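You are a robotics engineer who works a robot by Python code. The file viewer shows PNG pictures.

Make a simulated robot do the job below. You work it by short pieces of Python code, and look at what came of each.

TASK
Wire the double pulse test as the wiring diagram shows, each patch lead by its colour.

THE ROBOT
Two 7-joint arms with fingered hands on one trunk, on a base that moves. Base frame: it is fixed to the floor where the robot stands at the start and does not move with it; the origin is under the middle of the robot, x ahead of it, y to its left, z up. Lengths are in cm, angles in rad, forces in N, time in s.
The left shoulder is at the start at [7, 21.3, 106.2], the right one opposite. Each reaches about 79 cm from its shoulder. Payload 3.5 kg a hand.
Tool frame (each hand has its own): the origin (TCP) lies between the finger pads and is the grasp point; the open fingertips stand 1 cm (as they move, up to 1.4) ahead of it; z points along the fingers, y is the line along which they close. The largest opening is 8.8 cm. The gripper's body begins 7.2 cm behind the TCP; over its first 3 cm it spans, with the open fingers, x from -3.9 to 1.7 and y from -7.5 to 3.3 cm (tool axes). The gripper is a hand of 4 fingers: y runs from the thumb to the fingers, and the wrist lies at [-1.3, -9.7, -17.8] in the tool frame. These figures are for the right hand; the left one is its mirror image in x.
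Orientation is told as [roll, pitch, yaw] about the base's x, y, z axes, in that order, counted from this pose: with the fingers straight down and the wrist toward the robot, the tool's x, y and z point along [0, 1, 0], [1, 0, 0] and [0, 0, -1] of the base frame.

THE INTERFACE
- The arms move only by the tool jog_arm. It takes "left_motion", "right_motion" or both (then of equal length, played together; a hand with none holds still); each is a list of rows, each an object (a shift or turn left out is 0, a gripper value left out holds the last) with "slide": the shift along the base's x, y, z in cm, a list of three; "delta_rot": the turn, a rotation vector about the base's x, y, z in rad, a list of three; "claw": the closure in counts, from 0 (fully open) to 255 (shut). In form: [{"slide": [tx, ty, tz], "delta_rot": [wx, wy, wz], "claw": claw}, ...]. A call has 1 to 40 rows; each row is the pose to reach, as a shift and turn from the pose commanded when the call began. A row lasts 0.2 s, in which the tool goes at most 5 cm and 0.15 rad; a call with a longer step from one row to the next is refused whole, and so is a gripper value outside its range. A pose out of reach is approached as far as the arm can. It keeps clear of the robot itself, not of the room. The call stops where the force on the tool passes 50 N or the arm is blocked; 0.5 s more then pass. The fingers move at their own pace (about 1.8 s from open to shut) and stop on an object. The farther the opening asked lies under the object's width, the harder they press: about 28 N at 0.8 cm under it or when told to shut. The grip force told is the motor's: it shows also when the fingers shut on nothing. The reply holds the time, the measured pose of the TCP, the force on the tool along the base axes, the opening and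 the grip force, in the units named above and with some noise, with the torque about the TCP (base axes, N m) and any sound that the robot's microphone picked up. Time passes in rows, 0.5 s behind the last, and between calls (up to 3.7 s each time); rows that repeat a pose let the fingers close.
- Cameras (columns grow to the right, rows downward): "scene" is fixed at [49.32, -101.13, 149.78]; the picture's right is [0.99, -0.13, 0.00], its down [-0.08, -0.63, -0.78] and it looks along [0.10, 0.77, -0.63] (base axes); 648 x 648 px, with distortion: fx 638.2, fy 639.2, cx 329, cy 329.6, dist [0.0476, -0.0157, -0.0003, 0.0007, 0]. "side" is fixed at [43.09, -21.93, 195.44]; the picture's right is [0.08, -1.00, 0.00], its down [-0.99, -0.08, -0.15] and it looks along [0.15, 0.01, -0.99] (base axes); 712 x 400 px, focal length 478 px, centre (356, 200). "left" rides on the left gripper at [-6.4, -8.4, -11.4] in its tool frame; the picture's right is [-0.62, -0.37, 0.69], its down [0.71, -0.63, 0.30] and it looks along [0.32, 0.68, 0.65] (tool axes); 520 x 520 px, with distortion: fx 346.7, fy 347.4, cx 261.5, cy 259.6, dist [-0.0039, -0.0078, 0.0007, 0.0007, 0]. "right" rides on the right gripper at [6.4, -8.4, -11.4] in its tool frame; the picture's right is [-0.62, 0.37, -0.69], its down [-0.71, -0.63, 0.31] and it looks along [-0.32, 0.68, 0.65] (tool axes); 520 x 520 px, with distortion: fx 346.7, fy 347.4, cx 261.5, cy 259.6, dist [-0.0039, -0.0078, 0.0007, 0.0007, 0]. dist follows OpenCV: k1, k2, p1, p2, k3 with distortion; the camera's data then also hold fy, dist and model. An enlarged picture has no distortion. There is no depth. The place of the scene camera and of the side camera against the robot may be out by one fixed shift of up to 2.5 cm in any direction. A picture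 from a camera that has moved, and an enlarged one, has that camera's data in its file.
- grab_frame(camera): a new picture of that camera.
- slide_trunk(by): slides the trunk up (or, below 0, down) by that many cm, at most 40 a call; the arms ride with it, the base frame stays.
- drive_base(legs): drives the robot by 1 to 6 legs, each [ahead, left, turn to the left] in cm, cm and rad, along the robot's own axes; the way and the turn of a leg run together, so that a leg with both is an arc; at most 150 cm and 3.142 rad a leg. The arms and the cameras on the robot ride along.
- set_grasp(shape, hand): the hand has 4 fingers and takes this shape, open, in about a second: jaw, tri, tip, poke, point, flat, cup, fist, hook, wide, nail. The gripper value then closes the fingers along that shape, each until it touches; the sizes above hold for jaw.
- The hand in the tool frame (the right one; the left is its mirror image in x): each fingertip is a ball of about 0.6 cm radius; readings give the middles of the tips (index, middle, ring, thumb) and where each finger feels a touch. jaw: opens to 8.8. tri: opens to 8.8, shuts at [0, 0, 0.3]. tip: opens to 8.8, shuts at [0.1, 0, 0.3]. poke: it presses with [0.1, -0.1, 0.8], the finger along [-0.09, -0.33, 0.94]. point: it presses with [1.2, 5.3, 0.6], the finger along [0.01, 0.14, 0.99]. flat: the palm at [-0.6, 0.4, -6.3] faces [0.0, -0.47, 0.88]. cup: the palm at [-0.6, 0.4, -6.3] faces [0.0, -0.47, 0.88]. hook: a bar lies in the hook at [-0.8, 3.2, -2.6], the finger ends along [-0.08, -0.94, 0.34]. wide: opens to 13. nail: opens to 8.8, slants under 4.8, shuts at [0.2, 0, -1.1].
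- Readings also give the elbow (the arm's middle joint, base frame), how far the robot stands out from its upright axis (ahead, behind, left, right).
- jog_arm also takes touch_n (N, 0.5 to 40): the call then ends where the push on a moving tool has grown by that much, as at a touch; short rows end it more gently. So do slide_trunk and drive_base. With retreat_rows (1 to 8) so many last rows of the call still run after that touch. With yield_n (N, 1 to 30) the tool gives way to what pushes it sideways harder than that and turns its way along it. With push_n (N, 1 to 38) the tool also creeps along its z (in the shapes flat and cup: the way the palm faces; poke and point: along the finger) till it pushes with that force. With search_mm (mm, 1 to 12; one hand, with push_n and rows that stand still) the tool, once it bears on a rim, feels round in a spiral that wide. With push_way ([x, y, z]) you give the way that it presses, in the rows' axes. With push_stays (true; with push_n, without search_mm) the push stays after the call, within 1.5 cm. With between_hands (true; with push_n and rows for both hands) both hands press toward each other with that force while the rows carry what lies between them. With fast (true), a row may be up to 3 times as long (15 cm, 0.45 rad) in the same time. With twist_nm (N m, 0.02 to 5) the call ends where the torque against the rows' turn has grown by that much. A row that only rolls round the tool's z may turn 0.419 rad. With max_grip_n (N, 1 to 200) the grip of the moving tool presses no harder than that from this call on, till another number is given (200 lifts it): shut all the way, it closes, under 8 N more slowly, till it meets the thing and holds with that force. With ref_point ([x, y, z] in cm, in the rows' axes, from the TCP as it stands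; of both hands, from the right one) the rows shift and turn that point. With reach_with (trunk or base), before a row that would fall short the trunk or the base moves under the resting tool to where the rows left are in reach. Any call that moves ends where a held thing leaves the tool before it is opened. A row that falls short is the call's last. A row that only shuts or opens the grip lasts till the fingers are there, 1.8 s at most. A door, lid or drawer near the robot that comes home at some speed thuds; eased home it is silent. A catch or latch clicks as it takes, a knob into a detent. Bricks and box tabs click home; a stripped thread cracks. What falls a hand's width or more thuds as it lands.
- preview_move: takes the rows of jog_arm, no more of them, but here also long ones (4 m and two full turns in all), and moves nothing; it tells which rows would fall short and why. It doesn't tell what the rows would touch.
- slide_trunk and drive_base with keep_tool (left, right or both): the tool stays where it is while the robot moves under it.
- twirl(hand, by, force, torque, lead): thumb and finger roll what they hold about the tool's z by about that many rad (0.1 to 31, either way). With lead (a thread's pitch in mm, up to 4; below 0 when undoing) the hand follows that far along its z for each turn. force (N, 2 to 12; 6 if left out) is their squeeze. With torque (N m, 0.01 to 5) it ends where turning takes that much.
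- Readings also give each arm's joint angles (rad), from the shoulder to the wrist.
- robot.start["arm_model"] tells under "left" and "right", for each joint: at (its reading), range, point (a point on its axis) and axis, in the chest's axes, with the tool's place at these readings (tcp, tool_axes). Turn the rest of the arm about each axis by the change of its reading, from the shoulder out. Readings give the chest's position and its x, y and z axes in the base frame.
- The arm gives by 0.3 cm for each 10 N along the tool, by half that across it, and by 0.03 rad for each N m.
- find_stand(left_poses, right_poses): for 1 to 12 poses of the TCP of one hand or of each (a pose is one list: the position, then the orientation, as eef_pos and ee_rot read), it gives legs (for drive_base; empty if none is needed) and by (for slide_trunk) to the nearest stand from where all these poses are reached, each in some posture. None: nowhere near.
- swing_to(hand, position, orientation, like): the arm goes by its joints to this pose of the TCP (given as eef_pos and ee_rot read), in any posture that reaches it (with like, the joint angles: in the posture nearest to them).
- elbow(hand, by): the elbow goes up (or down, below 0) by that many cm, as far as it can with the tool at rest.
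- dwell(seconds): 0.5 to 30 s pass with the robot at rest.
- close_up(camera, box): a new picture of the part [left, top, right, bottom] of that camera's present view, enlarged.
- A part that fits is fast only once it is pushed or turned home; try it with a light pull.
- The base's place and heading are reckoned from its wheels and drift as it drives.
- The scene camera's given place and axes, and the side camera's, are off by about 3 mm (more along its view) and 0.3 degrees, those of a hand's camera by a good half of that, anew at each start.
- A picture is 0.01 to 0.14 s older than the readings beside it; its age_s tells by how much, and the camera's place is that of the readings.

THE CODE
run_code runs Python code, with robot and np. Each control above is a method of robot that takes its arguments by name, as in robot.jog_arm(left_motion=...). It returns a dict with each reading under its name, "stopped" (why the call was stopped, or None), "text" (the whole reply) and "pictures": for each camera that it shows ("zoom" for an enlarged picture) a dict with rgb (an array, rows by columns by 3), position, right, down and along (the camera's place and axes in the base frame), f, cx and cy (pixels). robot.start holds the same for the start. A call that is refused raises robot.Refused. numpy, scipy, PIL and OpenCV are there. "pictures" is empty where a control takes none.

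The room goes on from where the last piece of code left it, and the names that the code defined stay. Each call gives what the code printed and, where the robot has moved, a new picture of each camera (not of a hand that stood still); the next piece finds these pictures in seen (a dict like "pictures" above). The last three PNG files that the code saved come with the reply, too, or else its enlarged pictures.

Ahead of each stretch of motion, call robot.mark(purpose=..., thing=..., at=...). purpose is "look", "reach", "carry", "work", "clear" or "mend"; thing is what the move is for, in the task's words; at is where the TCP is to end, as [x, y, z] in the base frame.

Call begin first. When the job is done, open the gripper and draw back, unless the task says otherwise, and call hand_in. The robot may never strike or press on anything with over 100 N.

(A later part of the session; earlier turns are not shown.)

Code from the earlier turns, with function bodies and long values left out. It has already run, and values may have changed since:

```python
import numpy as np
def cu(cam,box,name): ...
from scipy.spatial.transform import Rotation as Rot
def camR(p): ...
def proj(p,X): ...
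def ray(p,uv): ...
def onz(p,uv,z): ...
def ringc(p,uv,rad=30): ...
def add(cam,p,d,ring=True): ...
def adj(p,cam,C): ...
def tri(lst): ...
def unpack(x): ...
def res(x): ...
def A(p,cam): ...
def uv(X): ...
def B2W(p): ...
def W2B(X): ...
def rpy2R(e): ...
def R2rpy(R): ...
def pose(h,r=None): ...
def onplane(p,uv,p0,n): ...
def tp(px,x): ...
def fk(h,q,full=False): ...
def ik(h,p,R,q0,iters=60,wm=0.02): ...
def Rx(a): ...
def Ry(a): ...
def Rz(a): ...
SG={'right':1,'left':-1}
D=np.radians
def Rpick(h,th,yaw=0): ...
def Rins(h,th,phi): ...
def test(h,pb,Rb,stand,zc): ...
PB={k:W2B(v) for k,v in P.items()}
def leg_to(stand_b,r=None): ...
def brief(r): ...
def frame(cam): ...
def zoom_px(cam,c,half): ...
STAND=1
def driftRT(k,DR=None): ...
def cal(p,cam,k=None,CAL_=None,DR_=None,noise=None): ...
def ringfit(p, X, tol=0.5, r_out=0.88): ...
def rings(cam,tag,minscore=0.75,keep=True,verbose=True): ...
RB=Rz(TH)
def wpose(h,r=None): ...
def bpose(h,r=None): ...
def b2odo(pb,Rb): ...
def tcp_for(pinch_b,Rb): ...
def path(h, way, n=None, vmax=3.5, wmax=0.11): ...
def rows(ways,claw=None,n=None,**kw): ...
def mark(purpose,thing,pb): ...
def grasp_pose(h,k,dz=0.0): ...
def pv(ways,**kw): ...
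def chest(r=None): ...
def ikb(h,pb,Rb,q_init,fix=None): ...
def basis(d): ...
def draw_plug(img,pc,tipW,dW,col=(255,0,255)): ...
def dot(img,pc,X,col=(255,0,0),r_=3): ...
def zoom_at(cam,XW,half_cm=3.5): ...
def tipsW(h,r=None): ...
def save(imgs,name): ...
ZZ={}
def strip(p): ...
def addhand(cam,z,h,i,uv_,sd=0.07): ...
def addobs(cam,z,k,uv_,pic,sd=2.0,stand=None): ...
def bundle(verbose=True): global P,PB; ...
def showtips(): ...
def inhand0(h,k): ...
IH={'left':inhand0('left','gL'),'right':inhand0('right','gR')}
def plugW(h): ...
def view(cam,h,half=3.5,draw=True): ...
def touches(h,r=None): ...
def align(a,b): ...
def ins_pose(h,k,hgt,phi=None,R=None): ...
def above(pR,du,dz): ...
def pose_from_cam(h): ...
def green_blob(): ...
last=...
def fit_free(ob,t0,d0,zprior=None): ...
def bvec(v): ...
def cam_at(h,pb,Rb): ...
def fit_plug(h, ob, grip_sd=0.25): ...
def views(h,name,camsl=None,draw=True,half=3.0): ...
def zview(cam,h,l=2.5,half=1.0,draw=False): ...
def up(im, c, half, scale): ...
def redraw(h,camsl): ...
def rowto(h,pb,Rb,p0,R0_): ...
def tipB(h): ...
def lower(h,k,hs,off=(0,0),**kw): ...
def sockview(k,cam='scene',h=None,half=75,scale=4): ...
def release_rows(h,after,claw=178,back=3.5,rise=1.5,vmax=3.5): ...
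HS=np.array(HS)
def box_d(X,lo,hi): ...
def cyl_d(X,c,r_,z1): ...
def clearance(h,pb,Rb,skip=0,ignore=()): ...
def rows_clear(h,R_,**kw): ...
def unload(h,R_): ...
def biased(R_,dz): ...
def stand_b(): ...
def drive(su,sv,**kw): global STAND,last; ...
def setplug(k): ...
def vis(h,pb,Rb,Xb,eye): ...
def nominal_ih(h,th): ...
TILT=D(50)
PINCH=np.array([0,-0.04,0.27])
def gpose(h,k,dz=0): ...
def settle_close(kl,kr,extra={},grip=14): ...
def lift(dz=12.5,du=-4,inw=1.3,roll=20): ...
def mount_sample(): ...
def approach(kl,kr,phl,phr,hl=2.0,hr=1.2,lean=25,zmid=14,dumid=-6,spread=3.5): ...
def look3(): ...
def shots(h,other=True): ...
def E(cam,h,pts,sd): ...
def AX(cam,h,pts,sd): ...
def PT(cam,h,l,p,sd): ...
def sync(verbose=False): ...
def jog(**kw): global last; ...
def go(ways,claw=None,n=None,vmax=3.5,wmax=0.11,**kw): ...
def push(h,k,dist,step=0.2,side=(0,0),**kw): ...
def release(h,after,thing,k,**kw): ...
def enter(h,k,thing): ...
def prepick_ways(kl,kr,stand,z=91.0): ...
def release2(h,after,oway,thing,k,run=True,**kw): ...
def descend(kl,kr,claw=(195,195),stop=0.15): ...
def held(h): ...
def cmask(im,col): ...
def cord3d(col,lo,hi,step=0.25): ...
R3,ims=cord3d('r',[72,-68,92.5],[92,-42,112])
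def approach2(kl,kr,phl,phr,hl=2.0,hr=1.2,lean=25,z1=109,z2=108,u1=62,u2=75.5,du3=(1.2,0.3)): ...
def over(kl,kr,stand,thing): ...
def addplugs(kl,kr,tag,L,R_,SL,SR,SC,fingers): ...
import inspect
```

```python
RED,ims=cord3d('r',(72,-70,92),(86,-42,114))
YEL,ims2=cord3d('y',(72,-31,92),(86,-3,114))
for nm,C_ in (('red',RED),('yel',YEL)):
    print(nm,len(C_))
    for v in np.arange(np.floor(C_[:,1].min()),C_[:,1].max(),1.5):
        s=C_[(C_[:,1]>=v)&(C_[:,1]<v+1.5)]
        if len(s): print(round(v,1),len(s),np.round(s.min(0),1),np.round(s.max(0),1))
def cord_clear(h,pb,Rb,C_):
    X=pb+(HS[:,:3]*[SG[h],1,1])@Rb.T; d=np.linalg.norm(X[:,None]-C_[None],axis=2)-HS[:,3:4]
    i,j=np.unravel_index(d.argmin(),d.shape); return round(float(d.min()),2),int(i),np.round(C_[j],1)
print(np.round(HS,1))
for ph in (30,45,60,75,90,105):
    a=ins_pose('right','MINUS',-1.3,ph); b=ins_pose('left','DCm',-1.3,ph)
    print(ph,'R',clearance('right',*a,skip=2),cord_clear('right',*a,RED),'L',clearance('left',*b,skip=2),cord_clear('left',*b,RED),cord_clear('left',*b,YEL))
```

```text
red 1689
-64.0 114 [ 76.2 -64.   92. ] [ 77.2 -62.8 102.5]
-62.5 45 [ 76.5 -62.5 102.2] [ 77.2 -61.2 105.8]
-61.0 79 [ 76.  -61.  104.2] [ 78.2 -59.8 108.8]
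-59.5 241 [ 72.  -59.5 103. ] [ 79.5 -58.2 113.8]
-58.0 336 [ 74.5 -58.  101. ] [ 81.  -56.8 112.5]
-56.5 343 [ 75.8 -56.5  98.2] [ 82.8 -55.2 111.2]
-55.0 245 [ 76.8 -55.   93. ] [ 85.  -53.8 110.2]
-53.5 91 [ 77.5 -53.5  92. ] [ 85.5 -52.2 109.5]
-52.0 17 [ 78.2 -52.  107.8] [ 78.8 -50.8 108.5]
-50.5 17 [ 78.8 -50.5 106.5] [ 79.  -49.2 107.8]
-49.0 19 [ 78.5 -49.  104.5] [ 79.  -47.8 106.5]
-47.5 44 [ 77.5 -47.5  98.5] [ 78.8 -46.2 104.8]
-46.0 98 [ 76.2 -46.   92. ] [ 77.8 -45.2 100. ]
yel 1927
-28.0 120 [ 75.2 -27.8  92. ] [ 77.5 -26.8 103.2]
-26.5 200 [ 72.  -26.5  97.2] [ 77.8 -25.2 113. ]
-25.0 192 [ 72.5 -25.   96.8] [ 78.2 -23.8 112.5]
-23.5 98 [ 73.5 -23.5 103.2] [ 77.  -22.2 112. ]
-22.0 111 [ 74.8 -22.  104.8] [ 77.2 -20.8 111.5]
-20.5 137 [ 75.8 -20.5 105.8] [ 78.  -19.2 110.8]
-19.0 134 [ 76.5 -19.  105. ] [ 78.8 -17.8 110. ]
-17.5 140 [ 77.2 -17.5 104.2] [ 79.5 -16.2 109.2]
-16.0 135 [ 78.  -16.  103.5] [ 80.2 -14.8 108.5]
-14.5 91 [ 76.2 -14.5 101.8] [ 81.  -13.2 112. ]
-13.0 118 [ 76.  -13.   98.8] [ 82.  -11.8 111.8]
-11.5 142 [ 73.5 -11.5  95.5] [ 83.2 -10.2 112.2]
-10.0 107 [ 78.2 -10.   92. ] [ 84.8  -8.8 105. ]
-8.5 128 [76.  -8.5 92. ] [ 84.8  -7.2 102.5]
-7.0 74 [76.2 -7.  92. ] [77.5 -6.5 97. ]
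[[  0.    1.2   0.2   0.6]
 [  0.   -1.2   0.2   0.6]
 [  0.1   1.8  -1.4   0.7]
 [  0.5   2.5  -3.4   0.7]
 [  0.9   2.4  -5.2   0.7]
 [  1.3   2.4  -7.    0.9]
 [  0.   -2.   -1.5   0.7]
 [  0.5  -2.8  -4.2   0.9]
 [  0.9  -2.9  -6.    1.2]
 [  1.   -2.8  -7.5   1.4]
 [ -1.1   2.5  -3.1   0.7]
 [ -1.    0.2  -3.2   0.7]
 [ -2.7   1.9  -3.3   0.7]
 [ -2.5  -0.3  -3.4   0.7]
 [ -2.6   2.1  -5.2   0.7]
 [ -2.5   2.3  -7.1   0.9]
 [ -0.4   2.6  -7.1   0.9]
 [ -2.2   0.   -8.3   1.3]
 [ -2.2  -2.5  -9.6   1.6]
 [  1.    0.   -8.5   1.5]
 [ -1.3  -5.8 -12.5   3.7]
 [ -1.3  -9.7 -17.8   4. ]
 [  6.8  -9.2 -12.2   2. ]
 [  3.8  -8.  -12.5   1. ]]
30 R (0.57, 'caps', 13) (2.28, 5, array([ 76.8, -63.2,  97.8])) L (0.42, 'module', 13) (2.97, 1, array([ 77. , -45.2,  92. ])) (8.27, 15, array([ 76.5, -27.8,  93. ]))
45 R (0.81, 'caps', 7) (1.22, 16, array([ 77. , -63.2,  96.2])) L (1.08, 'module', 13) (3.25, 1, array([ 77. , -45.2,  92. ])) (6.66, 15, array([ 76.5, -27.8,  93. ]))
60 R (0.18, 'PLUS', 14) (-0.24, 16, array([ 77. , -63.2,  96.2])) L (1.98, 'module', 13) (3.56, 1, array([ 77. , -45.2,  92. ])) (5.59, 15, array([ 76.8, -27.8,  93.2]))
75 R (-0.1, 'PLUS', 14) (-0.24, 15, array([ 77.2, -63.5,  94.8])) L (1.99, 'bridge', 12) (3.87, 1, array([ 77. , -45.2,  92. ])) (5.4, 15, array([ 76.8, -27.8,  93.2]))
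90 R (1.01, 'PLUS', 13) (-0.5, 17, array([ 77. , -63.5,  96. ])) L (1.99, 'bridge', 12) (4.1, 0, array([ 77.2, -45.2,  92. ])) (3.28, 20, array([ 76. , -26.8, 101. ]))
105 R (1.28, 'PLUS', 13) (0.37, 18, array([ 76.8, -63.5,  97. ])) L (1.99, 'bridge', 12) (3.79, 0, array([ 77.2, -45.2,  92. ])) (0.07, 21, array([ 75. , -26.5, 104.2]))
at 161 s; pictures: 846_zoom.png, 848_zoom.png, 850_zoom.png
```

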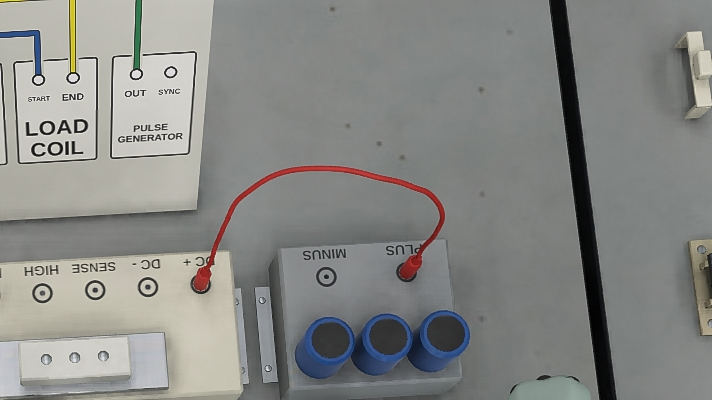

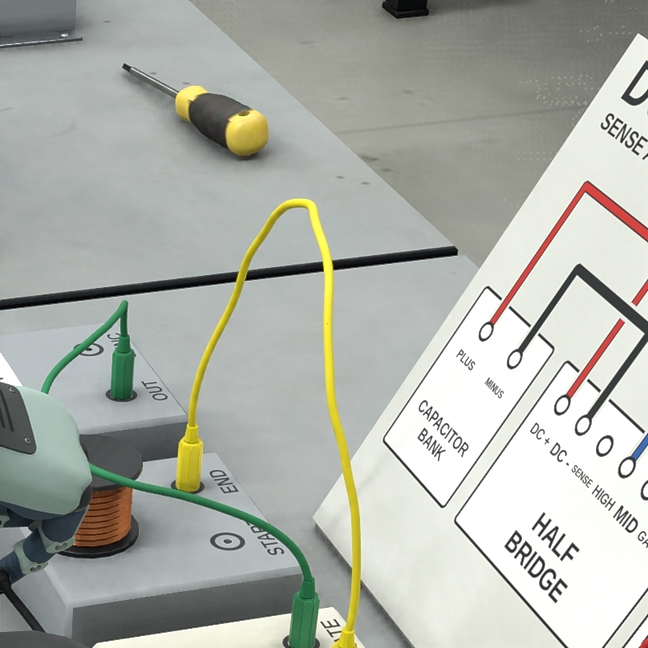

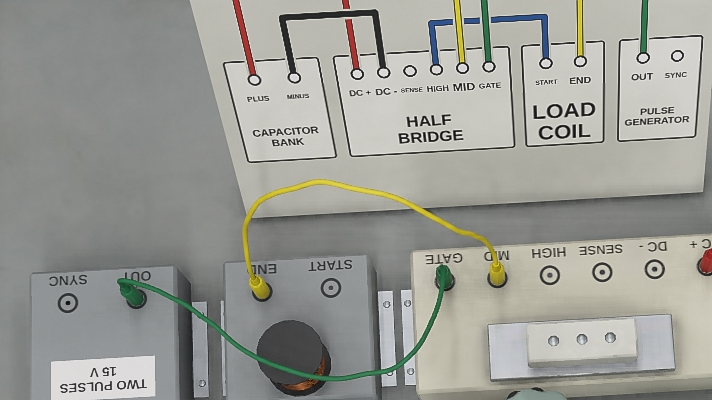

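```python
def thin(C_,n=250): return C_[np.linspace(0,len(C_)-1,min(n,len(C_))).astype(int)]
REDc=RED[(RED[:,0]>76)&(RED[:,0]<79.5)&~((RED[:,1]>-60)&(RED[:,1]<-51)&((RED[:,2]<106.5)|(RED[:,2]>110)))]
YELc=YEL[(YEL[:,0]>75.5)&(YEL[:,0]<80)&(YEL[:,2]<110)]
def rows_poses(h,R_):
    p0,R0_=pose(h); Rd,td=driftRT(STAND); out=[]
    for x in R_:
        p=p0+np.array(x.get('slide',[0,0,0])); R=Rot.from_rotvec(x.get('delta_rot',[0,0,0])).as_matrix()@R0_
        out.append((RB.T@(Rd@p+td),RB.T@Rd@R))
    return out
p,R=ins_pose('left','DCm',2.0,75)
ways={'left':[(np.array([63,-35.5,103.5]),Ry(D(12))@Rins('left',TILT+D(22),D(85))),(np.array([72,-39.8,101]),Ry(D(10))@R),(p+[-0.3,0,3.5],Ry(D(3))@R),(p,R)],
      'right':[(np.array([62,-62.5,103]),Ry(D(12))@Rins('right',TILT+D(22),D(90))),(np.array([66,-58.5,102]),Ry(D(10))@Rins('right',TILT+D(4),D(88))),(np.array([67,-58,101.3]),Ry(D(7))@Rins('right',TILT,D(86))),(np.array([67.3,-58,101]),Ry(D(6))@Rins('right',TILT,D(85)))]}
m=rows(ways,dict(left=255,right=255),vmax=3.2,wmax=0.11)
print(len(m['left_motion']),[l for l in robot.preview_move(**m)['text'].split('\n') if 'fingertips' not in l])
for h in SG:
    PP=rows_poses(h,m[h+'_motion']); print(h,min(rows_clear(h,m[h+'_motion'])),min(cord_clear(h,*q,thin(REDc))[0] for q in PP),min(cord_clear(h,*q,thin(YELc))[0] for q in PP))
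for a,b in zip(rows_poses('left',m['left_motion']),rows_poses('right',m['right_motion'])):
    ta=a[0]+a[1]@IH['left'][0]; da=a[1]@IH['left'][1]; tb=b[0]+b[1]@IH['right'][0]; db=b[1]@IH['right'][1]
    print(np.round(ta,1),np.round(da,2),np.round(tb,1),np.round(db,2),round(np.linalg.norm(ta-5*da-tb+5*db),1))
```

```text
20 ['every row is in reach']
right (6.59, 'caps', 0) 5.64 31.42
left (3.68, 'DCp', 1) 4.09 5.9
[ 59.6 -25.   97.4] [-0.    0.92 -0.38] [ 59.6 -72.8  97.3] [-0.   -0.92 -0.39] 38.6
[ 59.5 -25.3  97.7] [-0.01  0.91 -0.42] [ 59.6 -72.6  97.5] [-0.01 -0.91 -0.41] 38.1
[ 59.5 -26.   98.2] [-0.02  0.89 -0.46] [ 59.6 -72.2  97.8] [-0.02 -0.9  -0.45] 37.3
[ 59.4 -26.8  98.7] [-0.04  0.85 -0.53] [ 59.6 -71.7  98.2] [-0.04 -0.87 -0.49] 36.3
[ 59.5 -28.   99.3] [-0.06  0.79 -0.61] [ 59.7 -70.9  98.7] [-0.06 -0.83 -0.56] 34.9
[ 59.8 -29.3  99.8] [-0.1   0.72 -0.68] [ 59.8 -70.   99.1] [-0.09 -0.78 -0.62] 33.3
[ 60.1 -30.5 100.2] [-0.13  0.65 -0.75] [ 59.9 -69.1  99.4] [-0.11 -0.73 -0.68] 31.7
[ 60.6 -31.8 100.4] [-0.16  0.57 -0.81] [ 60.1 -68.   99.6] [-0.14 -0.67 -0.73] 30.1
[ 61.3 -33.  100.5] [-0.19  0.49 -0.85] [ 60.3 -66.9  99.8] [-0.16 -0.6  -0.78] 28.5
[ 62.  -34.3 100.5] [-0.21  0.4  -0.89] [ 60.5 -65.8  99.9] [-0.18 -0.54 -0.83] 26.9
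[ 63.  -35.6 100.4] [-0.24  0.31 -0.92] [ 60.8 -64.7  99.9] [-0.19 -0.46 -0.87] 25.3
[ 64.9 -37.2  99.9] [-0.25  0.2  -0.95] [ 61.2 -63.5  99.9] [-0.19 -0.39 -0.9 ] 23.7
[ 67.5 -38.7  99.2] [-0.23  0.09 -0.97] [ 61.8 -62.2  99.8] [-0.19 -0.31 -0.93] 22.3
[ 70.3 -39.9  98.3] [-0.19  0.01 -0.98] [ 62.9 -60.7  99.5] [-0.19 -0.23 -0.95] 20.9
[ 73.1 -40.6  97.2] [-0.14 -0.   -0.99] [ 64.2 -59.2  99.2] [-0.19 -0.15 -0.97] 20.1
[ 75.8 -41.   95.5] [-0.08 -0.   -1.  ] [ 65.3 -58.2  98.9] [-0.18 -0.08 -0.98] 19.9
[ 76.7 -41.1  93.9] [-0.04  0.   -1.  ] [ 66.  -57.7  98.5] [-0.16 -0.02 -0.99] 19.8
[ 76.9 -41.1  92.4] [-0.02 -0.   -1.  ] [ 66.5 -57.4  98.2] [-0.13  0.   -0.99] 19.9
[ 77.  -41.1  91.4] [-0. -0. -1.] [ 66.8 -57.4  97.9] [-0.11  0.   -0.99] 20.0
[ 77.  -41.1  91. ] [-0. -0. -1.] [ 66.9 -57.4  97.8] [-0.11  0.   -0.99] 20.1
at 161 s; pictures: scene, side
```

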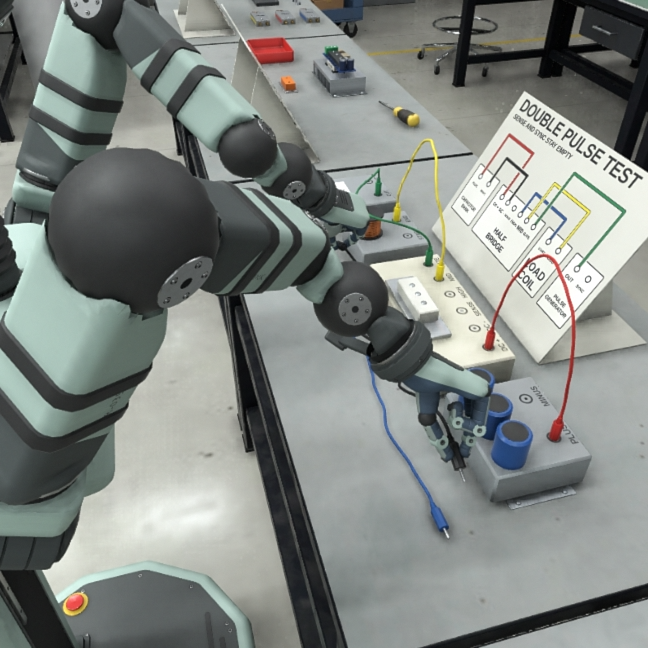

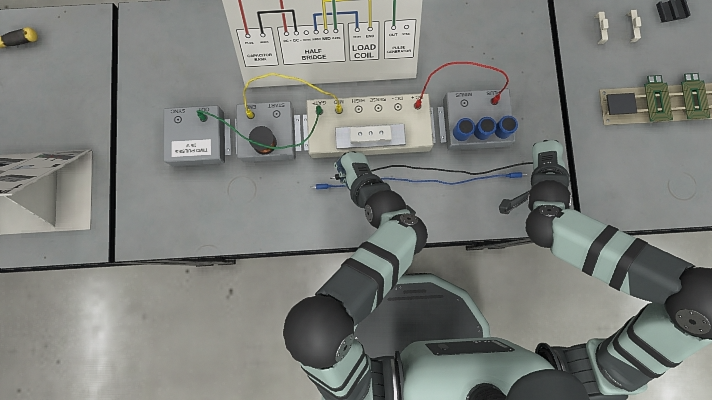

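```python
mark('carry','black patch lead',p); jog(**m,max_grip_n=14.5); sync(); print(held('left'),held('right'))
for h in SG: print(h,last[h+'_fingertips'][0],last[h+'_fingertips'][3])
shots('left')
```

```text
t 164.8 stopped stopped in row 15 (left hand): the held thing left the tool; the commanded pose is now the measured one base [17.59, -46.86, 0.144] chest z 106.28
  left B [ 66.69 -37.61 102.64] rot [-0.541, 0.211, 0.334] F [-0.9, -0.3, 0.8] w 0.0 g 5.0 q [ 2.5   0.56  0.8   1.71  0.66 -0.35  0.14]
  right B [ 61.53 -61.51 103.23] rot [0.353, 0.205, 0.136] F [-0.3, -0.2, 0.3] w 0.71 g 14.6 q [ 2.59  0.58  0.84  1.8   0.79 -0.45 -0.1 ]
  > right_touch: [[0.17, 0.57, 0.33], -, -, [0.22, -0.63, 0.16]]
  > left joints allow a turn about the tool's z of: [2.094, -1.745]
  > right joints allow a turn about the tool's z of: [1.396, -1.92]
  > heard: thud
  > stopped in row 15 (left hand): the held thing left the tool; the commanded pose is now the measured one
False True
right [0.2, 0.78, 0.29] [0.17, -1.0, 0.18]
left [-0.08, 0.6, 0.47] [-0.01, -0.66, 0.25]
at 165 s; pictures: scene, right, left, side, z1.png, z2.png, z3.png
```

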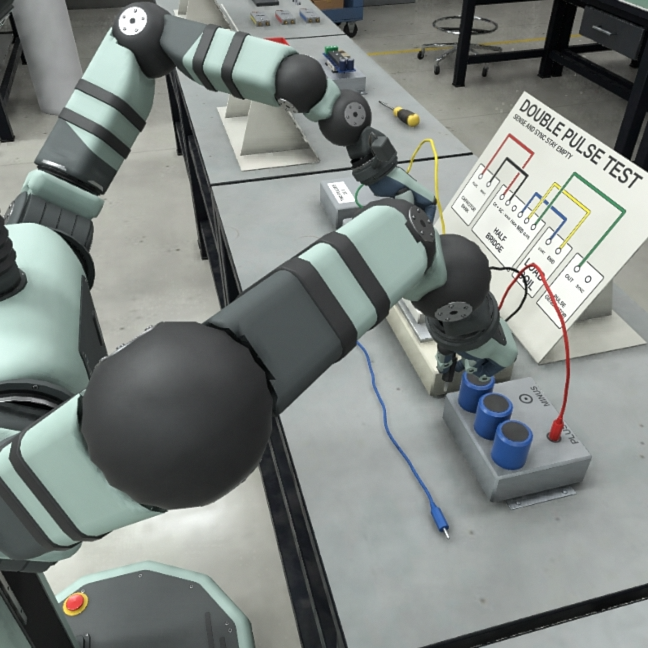

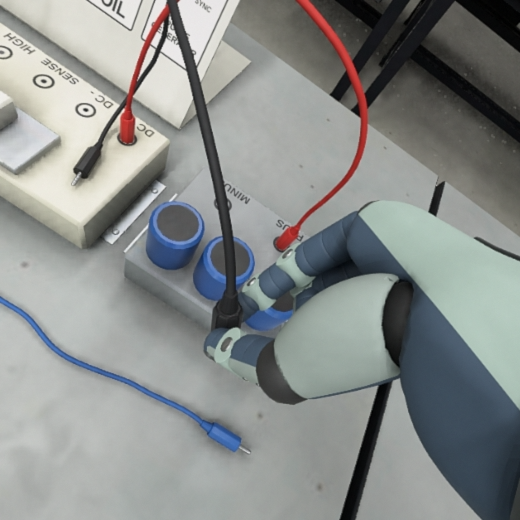

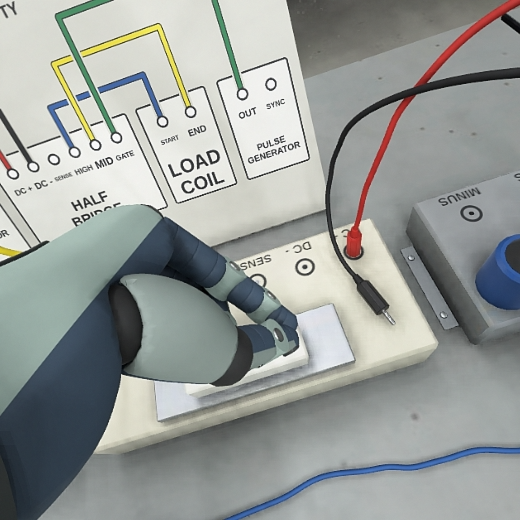

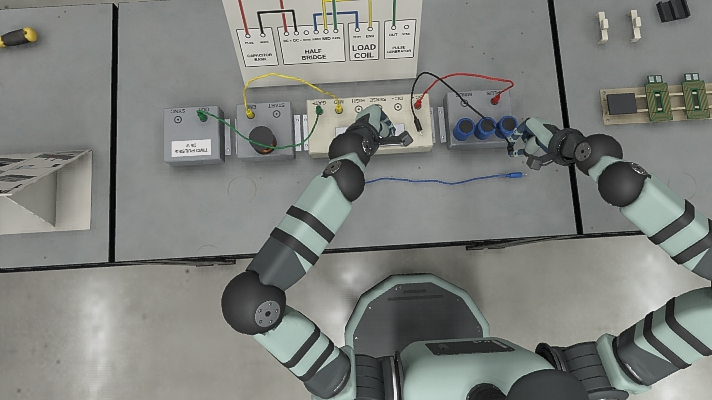

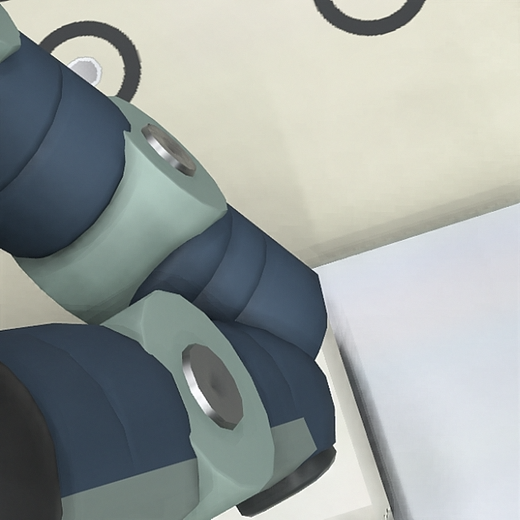

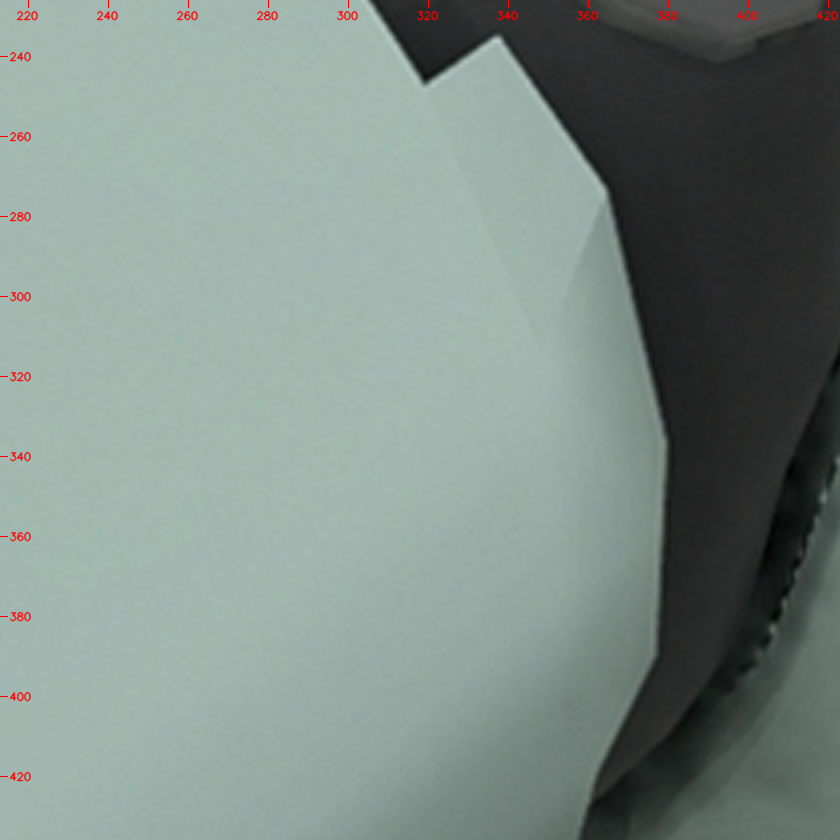

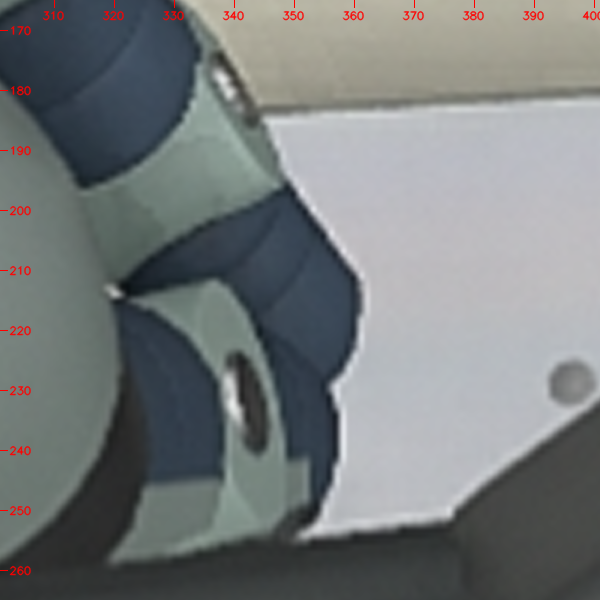

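```python
a=zoom_px('side',(460,105),65); b=zoom_px('scene',(510,310),75); c=zoom_px('right',(135,90),110); d=zoom_px('left',(410,170),170)
save([a['rgb']],'z1.png'); save([b['rgb']],'z2.png'); save([c['rgb'],d['rgb']],'z3.png')
ZZ['a'],ZZ['b'],ZZ['c_'],ZZ['d']=a,b,c,d
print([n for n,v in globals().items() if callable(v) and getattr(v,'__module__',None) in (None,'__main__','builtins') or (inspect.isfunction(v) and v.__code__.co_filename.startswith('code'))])
```

```text
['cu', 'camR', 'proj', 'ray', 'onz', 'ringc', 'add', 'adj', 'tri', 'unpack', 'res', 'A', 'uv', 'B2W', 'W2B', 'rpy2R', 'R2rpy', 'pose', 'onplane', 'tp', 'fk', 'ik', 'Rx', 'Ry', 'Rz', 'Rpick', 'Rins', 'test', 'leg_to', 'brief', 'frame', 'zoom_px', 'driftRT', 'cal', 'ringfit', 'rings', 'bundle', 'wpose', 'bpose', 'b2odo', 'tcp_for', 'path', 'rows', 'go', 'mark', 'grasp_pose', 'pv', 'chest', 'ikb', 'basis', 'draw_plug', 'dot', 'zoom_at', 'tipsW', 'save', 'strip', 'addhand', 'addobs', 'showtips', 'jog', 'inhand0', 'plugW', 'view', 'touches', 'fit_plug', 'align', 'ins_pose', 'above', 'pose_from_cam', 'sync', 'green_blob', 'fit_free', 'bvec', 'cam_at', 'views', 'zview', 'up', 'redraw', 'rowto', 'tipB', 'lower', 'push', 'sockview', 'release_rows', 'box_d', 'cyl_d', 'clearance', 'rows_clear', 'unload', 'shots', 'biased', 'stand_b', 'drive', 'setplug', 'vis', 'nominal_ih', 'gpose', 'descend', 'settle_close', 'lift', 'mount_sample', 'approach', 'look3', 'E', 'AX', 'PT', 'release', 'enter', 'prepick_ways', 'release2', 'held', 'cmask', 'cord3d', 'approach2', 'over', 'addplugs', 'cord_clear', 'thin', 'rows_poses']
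at 165 s; pictures: z1.png, z2.png, z3.png
```

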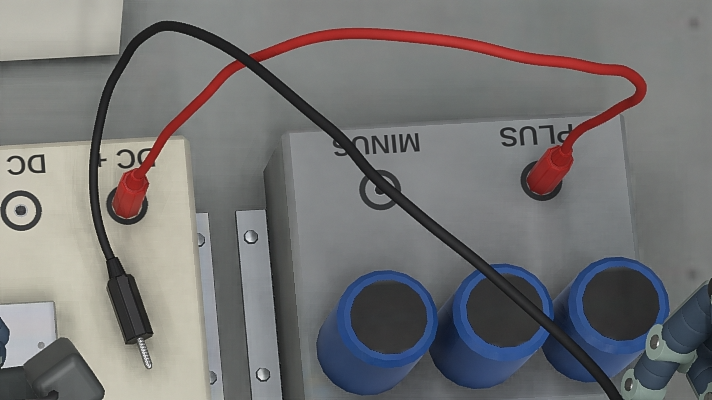

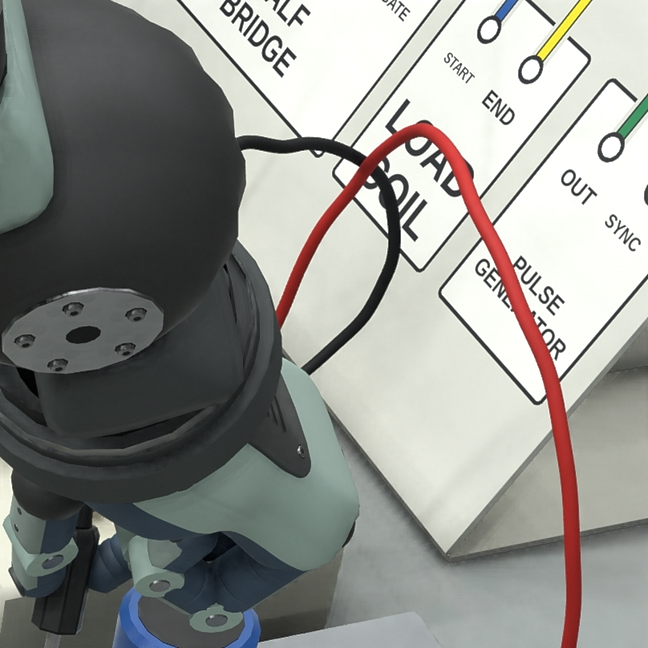

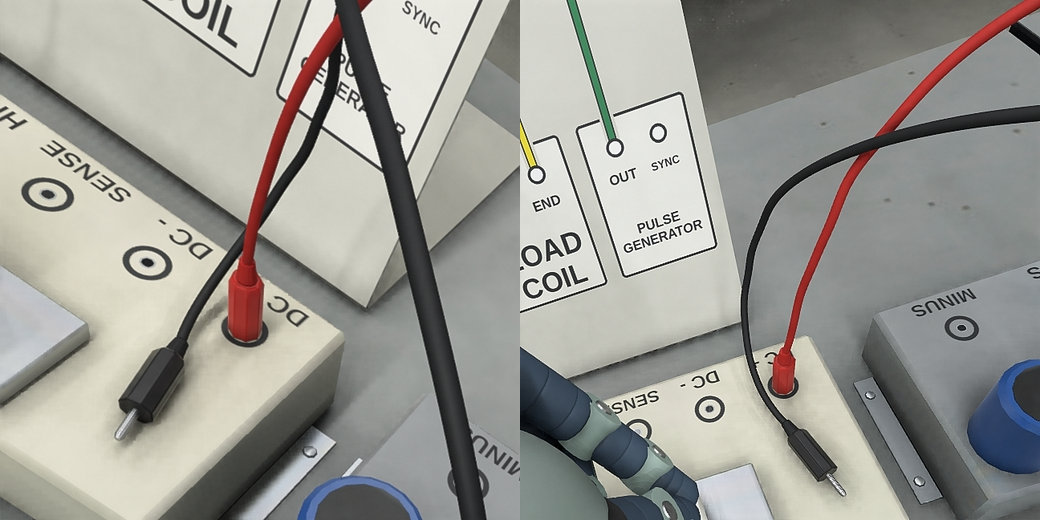

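```python
import linecache
names=sorted([k for k in linecache.cache if k.startswith('code')],key=lambda s:int(s[4:]) if s[4:].isdigit() else 0)
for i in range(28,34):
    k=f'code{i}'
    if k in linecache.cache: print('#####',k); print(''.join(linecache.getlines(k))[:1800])
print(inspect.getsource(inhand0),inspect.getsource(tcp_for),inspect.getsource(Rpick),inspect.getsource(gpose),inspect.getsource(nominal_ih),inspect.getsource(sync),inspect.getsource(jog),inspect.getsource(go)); print('PINCH',PINCH)
t,d=fit_free([('side',ZZ['a'],0.15,(148,366),2),('side',ZZ['a'],5.0,(112,259),2),('right',ZZ['c_'],0.15,(118,437),3),('right',ZZ['c_'],5.0,(179,340),3),('left',ZZ['d'],0.15,(323,493),3),('left',ZZ['d'],5.0,(268,422),3)],np.array([70.,-45,89.5]),np.array([-1.,0,0]))
X=tri([(cal(ZZ['a'],'side'),(250,60)),(cal(ZZ['b'],'scene'),(368,163)),(cal(ZZ['d'],'left'),(352,143))]); print('crossing',np.round(W2B(X),1))
print('right plug',tipB('right'))
```

```text
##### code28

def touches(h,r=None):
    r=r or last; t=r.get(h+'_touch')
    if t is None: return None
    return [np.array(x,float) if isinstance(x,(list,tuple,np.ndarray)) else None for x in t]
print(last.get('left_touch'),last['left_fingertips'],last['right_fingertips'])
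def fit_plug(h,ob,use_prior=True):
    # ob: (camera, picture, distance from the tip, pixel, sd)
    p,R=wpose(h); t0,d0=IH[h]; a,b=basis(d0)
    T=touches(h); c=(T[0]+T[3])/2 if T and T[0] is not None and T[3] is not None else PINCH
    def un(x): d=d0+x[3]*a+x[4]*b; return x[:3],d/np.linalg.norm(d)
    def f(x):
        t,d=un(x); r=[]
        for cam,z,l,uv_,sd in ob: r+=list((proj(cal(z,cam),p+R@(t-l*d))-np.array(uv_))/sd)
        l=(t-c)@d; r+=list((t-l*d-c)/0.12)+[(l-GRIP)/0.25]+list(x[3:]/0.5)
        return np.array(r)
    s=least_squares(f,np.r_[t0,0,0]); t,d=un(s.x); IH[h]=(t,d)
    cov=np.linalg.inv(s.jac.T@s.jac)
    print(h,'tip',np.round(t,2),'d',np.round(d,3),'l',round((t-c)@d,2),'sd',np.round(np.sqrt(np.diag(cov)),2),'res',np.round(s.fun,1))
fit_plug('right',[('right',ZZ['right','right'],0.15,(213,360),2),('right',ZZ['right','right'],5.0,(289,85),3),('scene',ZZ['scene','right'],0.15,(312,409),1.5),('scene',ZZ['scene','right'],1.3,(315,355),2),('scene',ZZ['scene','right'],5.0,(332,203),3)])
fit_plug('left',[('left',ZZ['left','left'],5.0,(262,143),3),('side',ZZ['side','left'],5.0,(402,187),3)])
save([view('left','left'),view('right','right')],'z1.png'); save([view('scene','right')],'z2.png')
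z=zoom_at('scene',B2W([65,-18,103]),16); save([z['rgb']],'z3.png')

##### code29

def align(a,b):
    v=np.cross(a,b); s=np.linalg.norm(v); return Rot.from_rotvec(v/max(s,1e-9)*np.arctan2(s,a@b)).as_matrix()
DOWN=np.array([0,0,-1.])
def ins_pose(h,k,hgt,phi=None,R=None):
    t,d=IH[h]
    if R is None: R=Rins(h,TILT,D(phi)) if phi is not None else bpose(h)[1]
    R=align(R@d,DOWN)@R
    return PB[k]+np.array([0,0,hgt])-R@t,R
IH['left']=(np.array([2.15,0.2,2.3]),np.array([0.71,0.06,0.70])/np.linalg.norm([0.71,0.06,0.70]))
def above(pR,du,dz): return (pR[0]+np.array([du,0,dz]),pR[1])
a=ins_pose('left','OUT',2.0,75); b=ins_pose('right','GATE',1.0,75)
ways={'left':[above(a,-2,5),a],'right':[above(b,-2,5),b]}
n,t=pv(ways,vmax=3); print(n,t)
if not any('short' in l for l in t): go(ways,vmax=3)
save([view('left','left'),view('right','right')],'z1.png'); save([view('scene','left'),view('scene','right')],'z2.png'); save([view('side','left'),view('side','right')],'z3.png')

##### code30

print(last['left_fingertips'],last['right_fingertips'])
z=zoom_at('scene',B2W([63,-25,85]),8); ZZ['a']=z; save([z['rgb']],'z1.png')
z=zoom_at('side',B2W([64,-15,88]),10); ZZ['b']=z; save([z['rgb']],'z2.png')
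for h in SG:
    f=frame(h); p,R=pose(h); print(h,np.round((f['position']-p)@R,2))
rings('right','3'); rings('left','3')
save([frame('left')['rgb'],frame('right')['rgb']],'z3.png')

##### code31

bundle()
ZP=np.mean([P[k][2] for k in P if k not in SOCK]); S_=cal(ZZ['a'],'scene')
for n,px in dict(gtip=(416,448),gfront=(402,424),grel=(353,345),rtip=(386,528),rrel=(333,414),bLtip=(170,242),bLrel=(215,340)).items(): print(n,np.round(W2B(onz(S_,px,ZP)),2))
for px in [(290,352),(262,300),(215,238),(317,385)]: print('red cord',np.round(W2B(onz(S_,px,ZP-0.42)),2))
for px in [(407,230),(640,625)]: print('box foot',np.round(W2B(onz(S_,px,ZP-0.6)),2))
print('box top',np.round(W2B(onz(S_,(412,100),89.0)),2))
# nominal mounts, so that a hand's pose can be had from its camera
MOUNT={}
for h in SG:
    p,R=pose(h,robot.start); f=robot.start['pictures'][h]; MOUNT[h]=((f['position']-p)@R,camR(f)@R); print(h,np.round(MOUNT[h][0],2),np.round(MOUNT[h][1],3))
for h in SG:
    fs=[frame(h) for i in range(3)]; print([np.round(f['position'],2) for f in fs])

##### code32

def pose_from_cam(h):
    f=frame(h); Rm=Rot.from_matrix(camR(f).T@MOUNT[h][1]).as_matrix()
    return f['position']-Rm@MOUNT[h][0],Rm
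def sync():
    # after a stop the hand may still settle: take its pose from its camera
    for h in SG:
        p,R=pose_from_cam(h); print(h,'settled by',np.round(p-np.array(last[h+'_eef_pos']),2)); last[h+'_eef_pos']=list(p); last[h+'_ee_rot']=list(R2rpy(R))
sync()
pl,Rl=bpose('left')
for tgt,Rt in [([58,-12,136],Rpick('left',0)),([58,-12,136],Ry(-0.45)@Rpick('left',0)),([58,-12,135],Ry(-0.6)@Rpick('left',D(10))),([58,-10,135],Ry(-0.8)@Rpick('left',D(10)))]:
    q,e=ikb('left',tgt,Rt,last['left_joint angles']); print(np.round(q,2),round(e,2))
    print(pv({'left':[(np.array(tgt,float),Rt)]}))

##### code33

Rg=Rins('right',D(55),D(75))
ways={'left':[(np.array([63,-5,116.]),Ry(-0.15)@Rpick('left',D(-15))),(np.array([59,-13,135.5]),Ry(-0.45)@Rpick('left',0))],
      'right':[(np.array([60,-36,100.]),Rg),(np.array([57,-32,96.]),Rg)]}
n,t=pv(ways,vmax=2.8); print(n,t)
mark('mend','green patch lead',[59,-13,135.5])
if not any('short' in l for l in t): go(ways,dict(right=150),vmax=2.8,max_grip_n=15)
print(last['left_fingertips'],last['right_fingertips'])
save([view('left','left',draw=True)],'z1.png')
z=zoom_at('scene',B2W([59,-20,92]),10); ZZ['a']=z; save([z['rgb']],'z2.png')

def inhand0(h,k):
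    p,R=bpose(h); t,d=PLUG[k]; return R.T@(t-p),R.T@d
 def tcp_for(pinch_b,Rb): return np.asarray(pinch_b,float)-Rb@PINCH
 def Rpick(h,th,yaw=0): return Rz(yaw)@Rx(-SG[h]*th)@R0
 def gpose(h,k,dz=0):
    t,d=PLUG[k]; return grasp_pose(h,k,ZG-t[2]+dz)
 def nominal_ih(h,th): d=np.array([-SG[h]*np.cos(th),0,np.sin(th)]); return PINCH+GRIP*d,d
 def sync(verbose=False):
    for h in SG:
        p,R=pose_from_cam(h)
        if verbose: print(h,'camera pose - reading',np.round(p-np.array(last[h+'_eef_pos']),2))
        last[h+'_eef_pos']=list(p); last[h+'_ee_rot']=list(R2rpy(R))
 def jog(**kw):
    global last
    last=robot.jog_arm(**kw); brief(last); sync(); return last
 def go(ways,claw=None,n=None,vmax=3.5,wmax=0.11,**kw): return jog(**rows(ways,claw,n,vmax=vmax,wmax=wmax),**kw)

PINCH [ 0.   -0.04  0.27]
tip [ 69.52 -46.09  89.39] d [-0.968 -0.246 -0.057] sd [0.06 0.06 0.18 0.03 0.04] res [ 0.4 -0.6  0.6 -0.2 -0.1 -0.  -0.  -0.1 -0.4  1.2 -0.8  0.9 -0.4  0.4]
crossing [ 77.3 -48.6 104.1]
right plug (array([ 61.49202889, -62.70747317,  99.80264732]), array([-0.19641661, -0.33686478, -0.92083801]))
at 165 s; pictures: none, as the robot has not moved
```

```python
Rg=Rins('left',D(52),D(80))
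ways={'right':[(np.array([63.5,-55.5,113.]),Ry(0.05)@Rpick('right',D(-14))),(np.array([68,-51.5,127.]),Ry(-0.25)@Rpick('right',D(-6))),(np.array([70,-50.5,139.5]),Ry(-0.5)@Rpick('right',0))],
      'left':[(np.array([64,-33.5,101.5]),Rg),(np.array([64,-33,100.5]),Rg),(np.array([64.5,-33,100.]),Rg)]}
m=rows(ways,dict(left=165,right=255),vmax=2.6,wmax=0.1)
print(len(m['left_motion']),[l for l in robot.preview_move(**m)['text'].split('\n') if 'fingertips' not in l])
for h in SG:
    PP=rows_poses(h,m[h+'_motion']); print(h,min(rows_clear(h,m[h+'_motion'])),min(cord_clear(h,*q,thin(REDc))[0] for q in PP),min(cord_clear(h,*q,thin(YELc))[0] for q in PP))
def hh(a,b):
    Xa=a[0]+(HS[:,:3]*[-1,1,1])@a[1].T; Xb=b[0]+HS[:,:3]@b[1].T
    return round(float((np.linalg.norm(Xa[:,None]-Xb[None],axis=2)-HS[:,3:4]-HS[:,3][None]).min()),1)
print([hh(a,b) for a,b in zip(rows_poses('left',m['left_motion']),rows_poses('right',m['right_motion']))])
c=cam_at('left',*ways['left'][-1]); print('plug px',np.round(proj(c,B2W([68.3,-44,96]))),np.round(proj(c,B2W([68.3,-44,101]))))
```

```text
22 ["right hand would fall short: row 19, 20, 21, 22 (row 19: the arm would meet the robot's body; short by 0.8 cm and 0.017 rad; the last pose is in reach with the trunk moved by 10.0 cm; with reach_with the robot looks for a place from which the rows are in reach)"]
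right (9.63, 'caps', 0) 9.86 31.9
left (7.78, 'module', 0) 11.67 8.44
[17.7, 17.3, 16.8, 16.1, 15.4, 14.8, 14.7, 14.9, 15.5, 16.2, 17.1, 18.3, 19.6, 21.0, 22.4, 24.0, 25.8, 27.3, 28.5, 29.3, 29.8, 29.9]
plug px [449. 260.] [471. 193.]
at 165 s; pictures: scene, side
```

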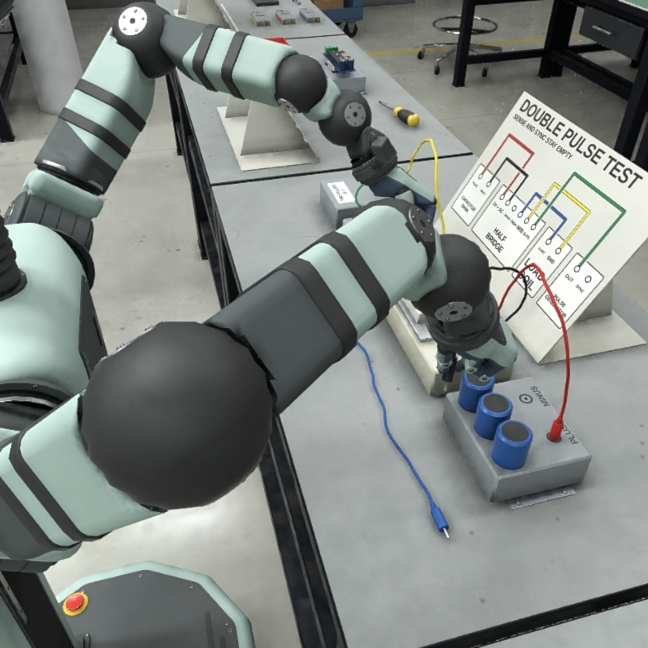

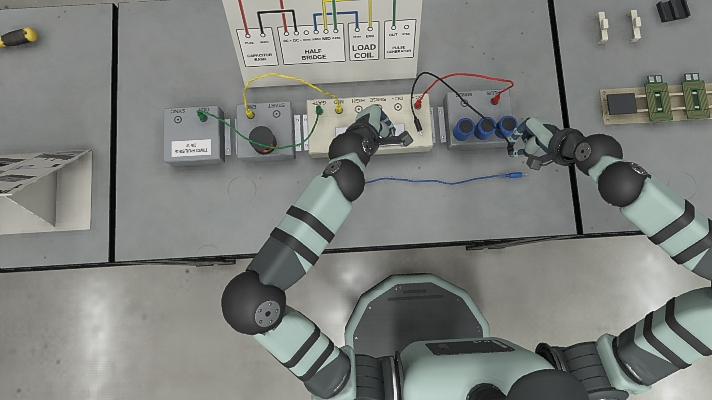

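```python
def plan(pit,th,yaw,top):
    ways={'right':[(np.array([63.5,-55.5,113.]),Ry(0.0)@Rpick('right',D(-14))),(np.array([68,top[1]-1,127.]),Ry(pit*0.6)@Rpick('right',D((th-12)/2),D(yaw*.6))),(np.array(top),Ry(pit)@Rpick('right',D(th),D(yaw)))],
      'left':[(np.array([64,-34.5,101.5]),Rg),(np.array([64,-34.5,100.5]),Rg),(np.array([64.5,-34.5,100.]),Rg)]}
    m=rows(ways,dict(left=165,right=255),vmax=2.6,wmax=0.1)
    return ways,m,[l for l in robot.preview_move(**m)['text'].split('\n') if 'fingertips' not in l]
for a in [(-0.7,0,0,[70,-50.5,139.5]),(-0.85,0,0,[70.5,-50.5,139.5]),(-0.7,-12,0,[70.5,-50,139.5]),(-0.7,0,15,[70.5,-50.5,139.5]),(-0.6,-8,15,[70.5,-50.5,139.])]:
    ways,m,t=plan(*a); R=ways['right'][-1][1]; print(a,len(m['left_motion']),t,np.round(-R@IH['right'][1],2))
```

```text
(-0.7, 0, 0, [70, -50.5, 139.5]) 22 ['every row is in reach'] [-0.49  0.64  0.59]
(-0.85, 0, 0, [70.5, -50.5, 139.5]) 22 ['every row is in reach'] [-0.58  0.64  0.51]
(-0.7, -12, 0, [70.5, -50, 139.5]) 22 ['every row is in reach'] [-0.57  0.47  0.68]
(-0.7, 0, 15, [70.5, -50.5, 139.5]) 22 ['every row is in reach'] [-0.62  0.62  0.48]
(-0.6, -8, 15, [70.5, -50.5, 139.0]) 21 ['every row is in reach'] [-0.59  0.51  0.62]
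at 165 s; pictures: scene, side
```

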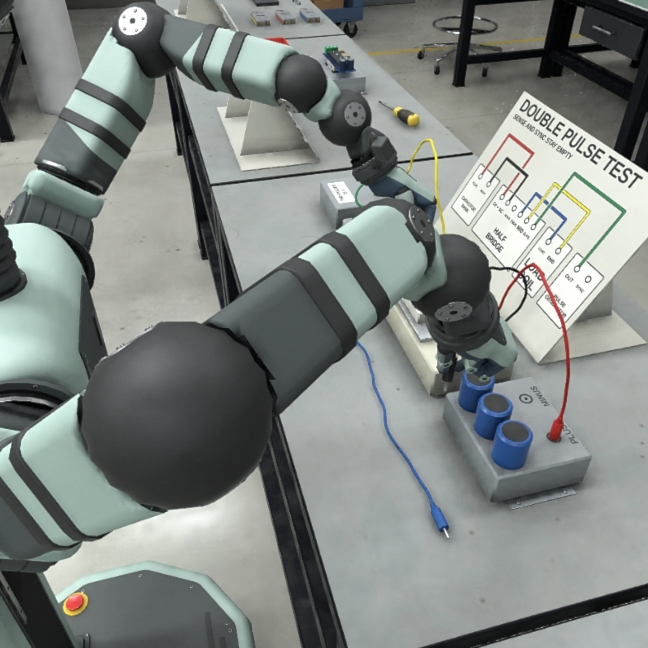

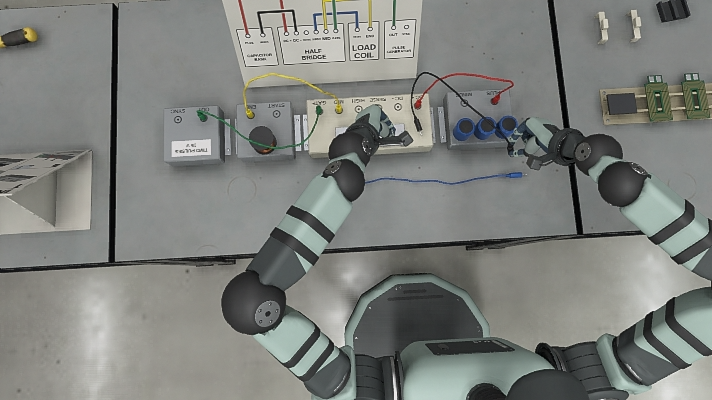

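```python
ways,m,t=plan(-0.7,0,0,[71.5,-50.5,139.5]); print(t)
if not any('short' in l for l in t):
    mark('mend','black patch lead',[71.5,-50.5,139.5]); jog(**m,max_grip_n=11)
    print(last['right_fingertips'],last['left_fingertips'])
    Xc=B2W([68,-44.5,98]); ZZ['l']=zoom_at('left',Xc,7); ZZ['s']=zoom_at('side',Xc,7); ZZ['c']=zoom_at('scene',Xc,7)
    save([ZZ['l']['rgb'],view('right','right',3.0)],'z1.png'); save([ZZ['s']['rgb']],'z2.png'); save([ZZ['c']['rgb']],'z3.png')
```

```text
['every row is in reach']
t 171.1 stopped None base [17.59, -46.86, 0.144] chest z 106.34
  left B [ 63.78 -34.08  99.87] rot [-0.657, -0.001, 0.323] F [0.5, -0.4, -0.1] w 3.08 g 0.0 q [2.56 0.87 0.72 2.07 0.53 0.04 0.03]
  right B [ 70.92 -50.03 139.53] rot [0.001, -0.697, 0.143] F [-0.2, 0.7, -0.8] w 0.76 g 10.9 q [ 2.77 -0.27  0.58  0.62  0.77 -0.61 -0.34]
  > right_touch: [[0.26, 0.59, 0.22], -, -, [0.08, -0.58, 0.18]]
  > left joints allow a turn about the tool's z of: [4.189, -3.84]
  > right joints allow a turn about the tool's z of: [0.0, -0.873]
[[0.2, 0.94, 0.36], [-0.78, -0.21, -5.04], [-2.11, -0.37, -5.57], [0.12, -1.0, 0.17]] [[0.01, 2.13, 0.25], [0.75, -0.33, -4.0], [2.1, -0.63, -4.77], [0.03, -2.17, 0.22]]
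at 174 s; pictures: scene, right, left, side, z1.png, z2.png, z3.png
```

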